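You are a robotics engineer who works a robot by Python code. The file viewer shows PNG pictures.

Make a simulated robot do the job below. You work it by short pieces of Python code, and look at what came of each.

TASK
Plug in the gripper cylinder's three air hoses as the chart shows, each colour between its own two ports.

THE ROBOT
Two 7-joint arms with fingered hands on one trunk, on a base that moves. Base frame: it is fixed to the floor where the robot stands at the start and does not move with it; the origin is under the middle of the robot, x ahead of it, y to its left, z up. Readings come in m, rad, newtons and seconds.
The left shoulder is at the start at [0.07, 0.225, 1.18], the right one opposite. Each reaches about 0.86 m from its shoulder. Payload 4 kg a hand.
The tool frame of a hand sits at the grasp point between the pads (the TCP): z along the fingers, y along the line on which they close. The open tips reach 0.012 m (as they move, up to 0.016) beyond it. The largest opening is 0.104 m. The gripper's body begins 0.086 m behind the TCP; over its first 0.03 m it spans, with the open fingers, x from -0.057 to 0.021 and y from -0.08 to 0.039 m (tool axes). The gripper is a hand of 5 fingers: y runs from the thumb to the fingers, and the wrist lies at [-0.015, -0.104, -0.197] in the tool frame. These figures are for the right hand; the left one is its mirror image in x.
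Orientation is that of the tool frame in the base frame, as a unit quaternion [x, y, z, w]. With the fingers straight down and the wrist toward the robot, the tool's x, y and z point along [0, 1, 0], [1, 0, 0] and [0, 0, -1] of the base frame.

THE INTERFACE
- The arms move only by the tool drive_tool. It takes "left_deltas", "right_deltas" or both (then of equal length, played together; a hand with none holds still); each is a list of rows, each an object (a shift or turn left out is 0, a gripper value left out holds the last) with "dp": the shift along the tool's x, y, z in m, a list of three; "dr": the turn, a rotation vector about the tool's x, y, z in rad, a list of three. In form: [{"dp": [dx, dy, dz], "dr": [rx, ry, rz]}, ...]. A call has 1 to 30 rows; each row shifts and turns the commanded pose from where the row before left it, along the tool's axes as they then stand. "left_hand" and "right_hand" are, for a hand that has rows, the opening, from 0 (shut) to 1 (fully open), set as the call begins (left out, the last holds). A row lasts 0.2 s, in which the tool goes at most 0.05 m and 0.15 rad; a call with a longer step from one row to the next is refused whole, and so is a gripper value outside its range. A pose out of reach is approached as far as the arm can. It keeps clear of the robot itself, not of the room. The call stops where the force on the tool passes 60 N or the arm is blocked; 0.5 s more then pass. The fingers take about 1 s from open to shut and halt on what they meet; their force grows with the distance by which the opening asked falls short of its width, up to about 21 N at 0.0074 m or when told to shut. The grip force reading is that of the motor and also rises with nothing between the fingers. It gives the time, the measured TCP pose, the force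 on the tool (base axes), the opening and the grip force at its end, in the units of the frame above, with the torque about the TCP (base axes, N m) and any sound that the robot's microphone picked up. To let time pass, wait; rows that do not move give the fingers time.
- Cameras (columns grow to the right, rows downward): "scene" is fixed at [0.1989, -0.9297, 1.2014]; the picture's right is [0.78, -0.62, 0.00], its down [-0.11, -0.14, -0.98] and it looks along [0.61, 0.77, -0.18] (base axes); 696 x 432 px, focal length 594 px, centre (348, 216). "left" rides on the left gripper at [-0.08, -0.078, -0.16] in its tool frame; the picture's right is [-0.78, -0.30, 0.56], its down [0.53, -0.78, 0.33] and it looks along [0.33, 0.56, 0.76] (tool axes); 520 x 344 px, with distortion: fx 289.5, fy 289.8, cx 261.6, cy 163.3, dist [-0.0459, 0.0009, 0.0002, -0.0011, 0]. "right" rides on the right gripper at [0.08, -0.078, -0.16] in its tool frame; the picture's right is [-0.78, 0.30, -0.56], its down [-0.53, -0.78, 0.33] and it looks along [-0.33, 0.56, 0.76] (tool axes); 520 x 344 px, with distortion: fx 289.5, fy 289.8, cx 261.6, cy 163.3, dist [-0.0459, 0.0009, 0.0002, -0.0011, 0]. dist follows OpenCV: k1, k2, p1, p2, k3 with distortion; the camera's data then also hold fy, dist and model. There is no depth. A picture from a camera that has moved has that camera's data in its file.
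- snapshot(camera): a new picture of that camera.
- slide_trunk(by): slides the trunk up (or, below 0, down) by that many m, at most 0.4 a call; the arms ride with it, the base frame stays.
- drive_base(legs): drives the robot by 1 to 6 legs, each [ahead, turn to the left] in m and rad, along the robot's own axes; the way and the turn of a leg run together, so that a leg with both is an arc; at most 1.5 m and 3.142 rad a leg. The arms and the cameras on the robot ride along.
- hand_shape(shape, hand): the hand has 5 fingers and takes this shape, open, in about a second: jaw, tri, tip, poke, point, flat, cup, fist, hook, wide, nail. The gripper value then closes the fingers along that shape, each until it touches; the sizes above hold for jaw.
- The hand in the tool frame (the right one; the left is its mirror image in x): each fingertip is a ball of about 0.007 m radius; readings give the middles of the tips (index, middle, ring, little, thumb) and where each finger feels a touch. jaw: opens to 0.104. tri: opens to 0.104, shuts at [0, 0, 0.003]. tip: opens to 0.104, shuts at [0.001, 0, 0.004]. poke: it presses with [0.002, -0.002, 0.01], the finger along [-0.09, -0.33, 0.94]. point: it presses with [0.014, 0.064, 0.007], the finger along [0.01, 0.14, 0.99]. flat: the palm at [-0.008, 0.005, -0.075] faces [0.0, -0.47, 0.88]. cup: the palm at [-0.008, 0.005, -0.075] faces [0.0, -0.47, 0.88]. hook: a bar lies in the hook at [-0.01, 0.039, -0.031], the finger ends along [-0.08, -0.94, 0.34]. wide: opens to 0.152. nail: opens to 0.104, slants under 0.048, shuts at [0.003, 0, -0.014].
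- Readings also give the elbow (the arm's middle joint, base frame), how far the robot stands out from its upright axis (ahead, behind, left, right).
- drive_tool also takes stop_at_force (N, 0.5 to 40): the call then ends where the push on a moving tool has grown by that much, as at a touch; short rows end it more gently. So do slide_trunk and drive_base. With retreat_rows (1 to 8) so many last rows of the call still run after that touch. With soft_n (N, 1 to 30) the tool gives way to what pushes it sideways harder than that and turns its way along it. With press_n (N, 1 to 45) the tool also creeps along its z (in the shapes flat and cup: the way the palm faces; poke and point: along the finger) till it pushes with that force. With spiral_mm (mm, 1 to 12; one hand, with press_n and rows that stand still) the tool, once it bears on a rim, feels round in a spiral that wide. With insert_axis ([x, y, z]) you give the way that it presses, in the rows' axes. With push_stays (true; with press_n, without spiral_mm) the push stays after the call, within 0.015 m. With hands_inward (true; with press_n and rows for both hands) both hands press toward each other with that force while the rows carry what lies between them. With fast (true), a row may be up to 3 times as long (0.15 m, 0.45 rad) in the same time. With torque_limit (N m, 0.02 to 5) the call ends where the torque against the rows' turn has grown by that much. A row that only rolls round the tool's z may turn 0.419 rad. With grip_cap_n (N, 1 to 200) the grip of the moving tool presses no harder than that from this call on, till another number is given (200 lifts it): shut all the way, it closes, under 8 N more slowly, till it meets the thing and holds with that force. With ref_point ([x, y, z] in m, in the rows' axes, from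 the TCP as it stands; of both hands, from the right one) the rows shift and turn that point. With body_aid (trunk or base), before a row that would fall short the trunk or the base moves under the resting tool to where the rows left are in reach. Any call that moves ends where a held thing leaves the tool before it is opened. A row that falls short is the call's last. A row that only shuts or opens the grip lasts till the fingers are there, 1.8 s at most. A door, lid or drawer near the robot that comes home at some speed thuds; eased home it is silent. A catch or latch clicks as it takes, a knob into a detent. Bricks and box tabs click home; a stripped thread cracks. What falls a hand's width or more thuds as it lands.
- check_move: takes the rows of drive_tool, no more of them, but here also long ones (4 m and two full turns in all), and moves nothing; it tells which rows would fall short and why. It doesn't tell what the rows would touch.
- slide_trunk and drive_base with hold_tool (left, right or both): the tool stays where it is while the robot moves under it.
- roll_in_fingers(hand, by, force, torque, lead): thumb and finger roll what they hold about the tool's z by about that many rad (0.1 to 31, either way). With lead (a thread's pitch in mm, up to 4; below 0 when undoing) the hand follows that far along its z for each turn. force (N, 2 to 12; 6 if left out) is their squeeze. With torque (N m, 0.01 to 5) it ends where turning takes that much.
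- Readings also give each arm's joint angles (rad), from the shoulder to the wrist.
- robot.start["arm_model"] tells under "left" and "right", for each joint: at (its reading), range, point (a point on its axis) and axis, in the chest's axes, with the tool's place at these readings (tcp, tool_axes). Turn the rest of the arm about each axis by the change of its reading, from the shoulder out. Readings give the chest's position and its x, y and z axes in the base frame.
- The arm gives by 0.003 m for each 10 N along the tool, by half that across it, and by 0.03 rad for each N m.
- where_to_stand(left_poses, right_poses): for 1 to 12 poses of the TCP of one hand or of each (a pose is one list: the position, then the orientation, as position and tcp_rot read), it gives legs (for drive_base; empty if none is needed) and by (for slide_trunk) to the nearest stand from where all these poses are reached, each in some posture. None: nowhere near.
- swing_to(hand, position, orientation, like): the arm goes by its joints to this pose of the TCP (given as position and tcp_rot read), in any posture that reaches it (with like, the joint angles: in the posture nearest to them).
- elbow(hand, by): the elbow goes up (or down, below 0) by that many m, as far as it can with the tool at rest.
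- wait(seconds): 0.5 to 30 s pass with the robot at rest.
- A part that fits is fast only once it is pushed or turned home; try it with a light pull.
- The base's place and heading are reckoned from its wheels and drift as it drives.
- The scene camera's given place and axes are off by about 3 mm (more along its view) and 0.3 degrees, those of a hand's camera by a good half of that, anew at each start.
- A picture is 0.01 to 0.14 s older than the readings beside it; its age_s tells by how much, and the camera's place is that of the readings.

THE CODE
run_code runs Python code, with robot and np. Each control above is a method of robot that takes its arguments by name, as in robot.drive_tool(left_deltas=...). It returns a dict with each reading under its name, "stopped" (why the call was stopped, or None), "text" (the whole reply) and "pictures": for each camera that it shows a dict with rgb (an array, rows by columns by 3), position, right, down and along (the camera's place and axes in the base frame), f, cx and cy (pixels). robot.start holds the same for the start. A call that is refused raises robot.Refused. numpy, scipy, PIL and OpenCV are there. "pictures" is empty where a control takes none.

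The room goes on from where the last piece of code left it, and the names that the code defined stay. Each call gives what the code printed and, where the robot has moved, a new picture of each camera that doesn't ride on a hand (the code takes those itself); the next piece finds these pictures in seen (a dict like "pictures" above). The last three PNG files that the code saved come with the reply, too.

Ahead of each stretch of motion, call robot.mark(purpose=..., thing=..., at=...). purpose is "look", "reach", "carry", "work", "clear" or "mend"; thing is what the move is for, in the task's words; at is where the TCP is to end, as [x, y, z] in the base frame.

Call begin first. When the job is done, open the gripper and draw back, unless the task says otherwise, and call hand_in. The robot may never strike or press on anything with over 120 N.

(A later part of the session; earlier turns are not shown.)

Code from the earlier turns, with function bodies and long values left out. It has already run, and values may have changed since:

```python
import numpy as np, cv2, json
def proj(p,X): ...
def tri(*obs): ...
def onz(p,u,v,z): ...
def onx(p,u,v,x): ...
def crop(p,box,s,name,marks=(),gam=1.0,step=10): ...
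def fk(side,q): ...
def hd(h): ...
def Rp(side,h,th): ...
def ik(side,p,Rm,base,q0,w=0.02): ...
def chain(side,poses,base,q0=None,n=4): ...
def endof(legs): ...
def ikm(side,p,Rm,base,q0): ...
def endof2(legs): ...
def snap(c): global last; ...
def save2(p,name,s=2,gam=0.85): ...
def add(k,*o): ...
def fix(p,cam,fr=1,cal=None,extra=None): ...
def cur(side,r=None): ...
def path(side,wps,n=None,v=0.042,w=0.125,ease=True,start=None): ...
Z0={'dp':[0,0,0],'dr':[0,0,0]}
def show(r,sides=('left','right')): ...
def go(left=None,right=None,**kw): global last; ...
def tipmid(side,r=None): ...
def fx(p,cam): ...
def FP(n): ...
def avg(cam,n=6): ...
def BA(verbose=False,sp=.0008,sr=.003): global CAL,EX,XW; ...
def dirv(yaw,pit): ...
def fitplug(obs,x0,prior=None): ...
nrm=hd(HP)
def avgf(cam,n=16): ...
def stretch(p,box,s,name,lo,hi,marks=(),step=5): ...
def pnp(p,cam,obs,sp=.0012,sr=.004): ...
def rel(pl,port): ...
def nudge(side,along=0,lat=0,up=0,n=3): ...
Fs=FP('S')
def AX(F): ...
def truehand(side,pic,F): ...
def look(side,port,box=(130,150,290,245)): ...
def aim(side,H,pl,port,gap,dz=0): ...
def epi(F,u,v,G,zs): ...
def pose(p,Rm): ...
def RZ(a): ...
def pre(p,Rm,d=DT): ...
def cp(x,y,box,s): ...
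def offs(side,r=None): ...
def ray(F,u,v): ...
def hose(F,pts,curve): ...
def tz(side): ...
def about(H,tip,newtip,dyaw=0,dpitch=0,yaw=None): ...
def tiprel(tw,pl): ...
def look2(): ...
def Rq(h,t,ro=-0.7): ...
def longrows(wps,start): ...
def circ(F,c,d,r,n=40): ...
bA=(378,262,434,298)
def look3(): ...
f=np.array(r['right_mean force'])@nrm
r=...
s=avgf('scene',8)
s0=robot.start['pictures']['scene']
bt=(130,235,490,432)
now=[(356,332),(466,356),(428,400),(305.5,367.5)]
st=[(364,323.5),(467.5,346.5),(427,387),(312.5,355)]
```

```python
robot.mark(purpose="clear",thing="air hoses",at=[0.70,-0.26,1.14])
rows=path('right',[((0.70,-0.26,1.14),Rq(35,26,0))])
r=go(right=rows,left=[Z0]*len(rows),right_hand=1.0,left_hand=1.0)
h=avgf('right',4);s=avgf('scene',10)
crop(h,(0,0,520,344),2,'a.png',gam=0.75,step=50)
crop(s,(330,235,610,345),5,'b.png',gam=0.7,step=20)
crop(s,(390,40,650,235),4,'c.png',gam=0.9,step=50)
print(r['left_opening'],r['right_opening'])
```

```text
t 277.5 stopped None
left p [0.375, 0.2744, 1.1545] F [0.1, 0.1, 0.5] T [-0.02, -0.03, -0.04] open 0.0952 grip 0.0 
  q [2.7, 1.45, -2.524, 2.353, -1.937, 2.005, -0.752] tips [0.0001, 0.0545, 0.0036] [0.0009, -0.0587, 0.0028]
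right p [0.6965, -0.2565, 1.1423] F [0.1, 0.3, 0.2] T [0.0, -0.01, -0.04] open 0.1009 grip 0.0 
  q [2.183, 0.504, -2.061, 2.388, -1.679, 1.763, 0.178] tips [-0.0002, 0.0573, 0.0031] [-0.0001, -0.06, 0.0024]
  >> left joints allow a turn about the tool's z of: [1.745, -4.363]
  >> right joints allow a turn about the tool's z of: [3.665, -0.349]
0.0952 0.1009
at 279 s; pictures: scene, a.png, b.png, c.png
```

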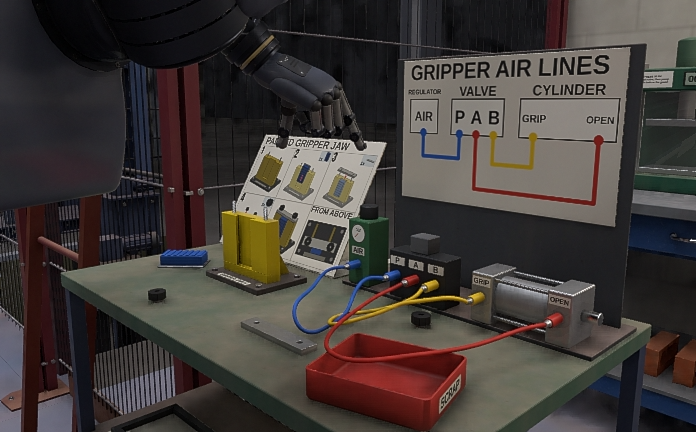

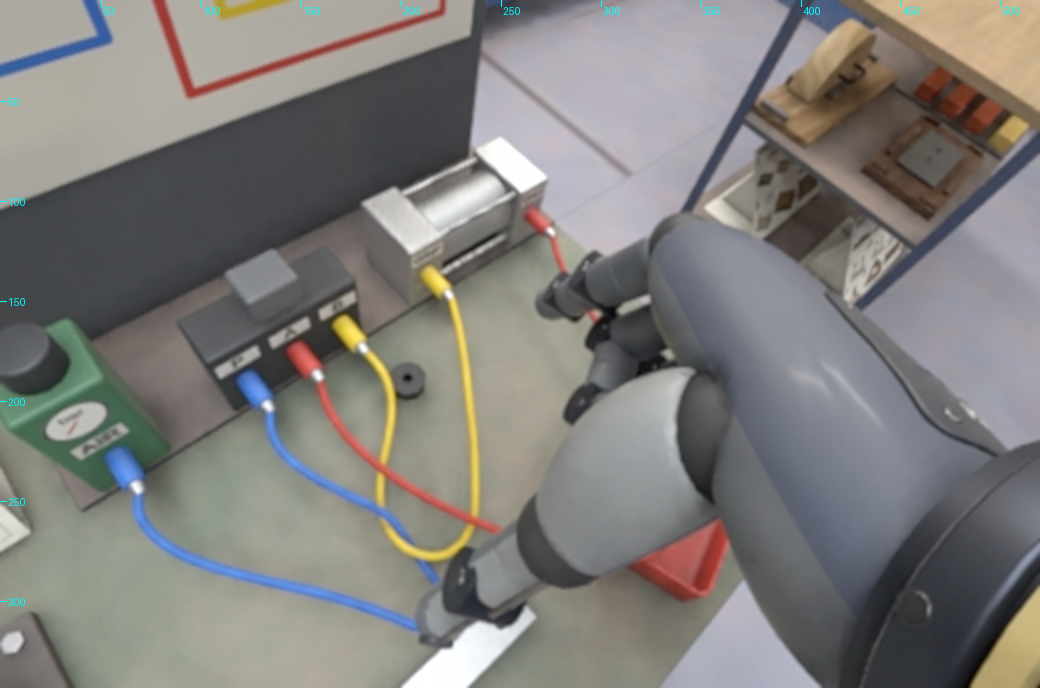

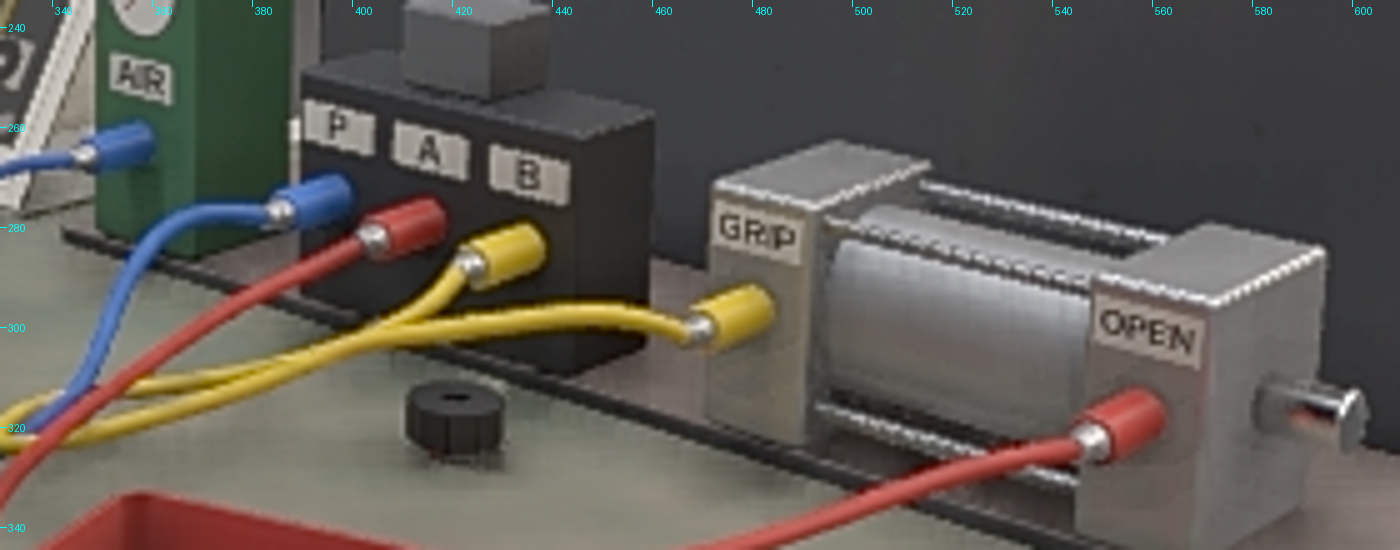

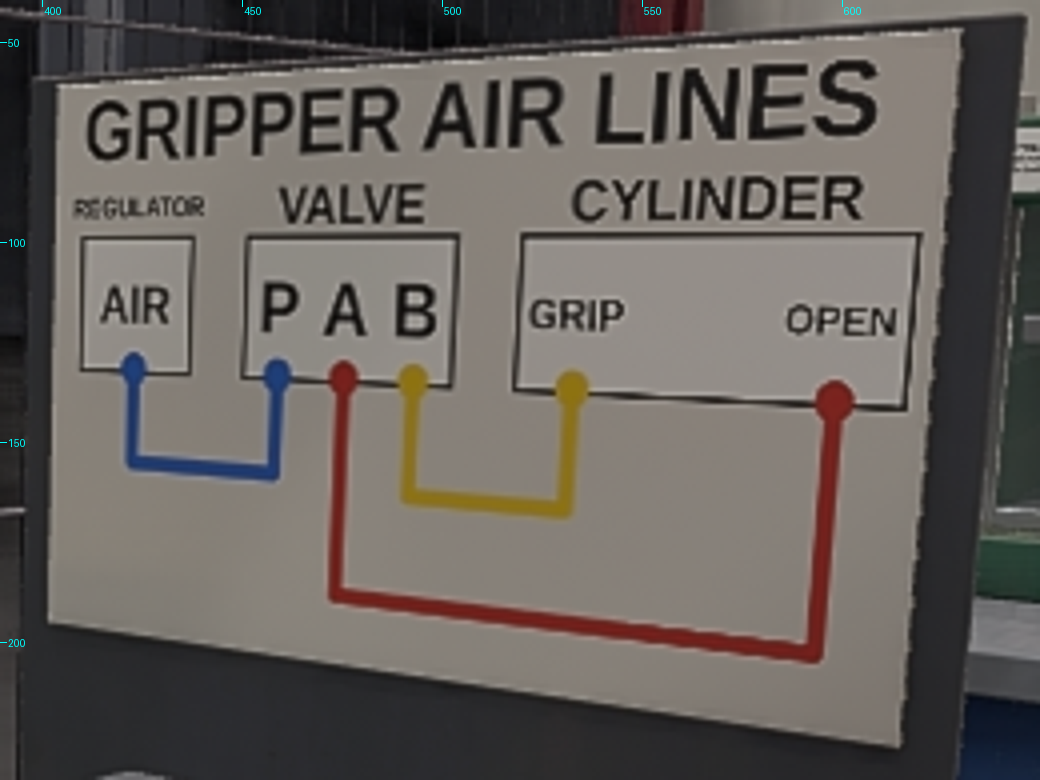

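Request:
hand_in()

```text
Handed in.
```

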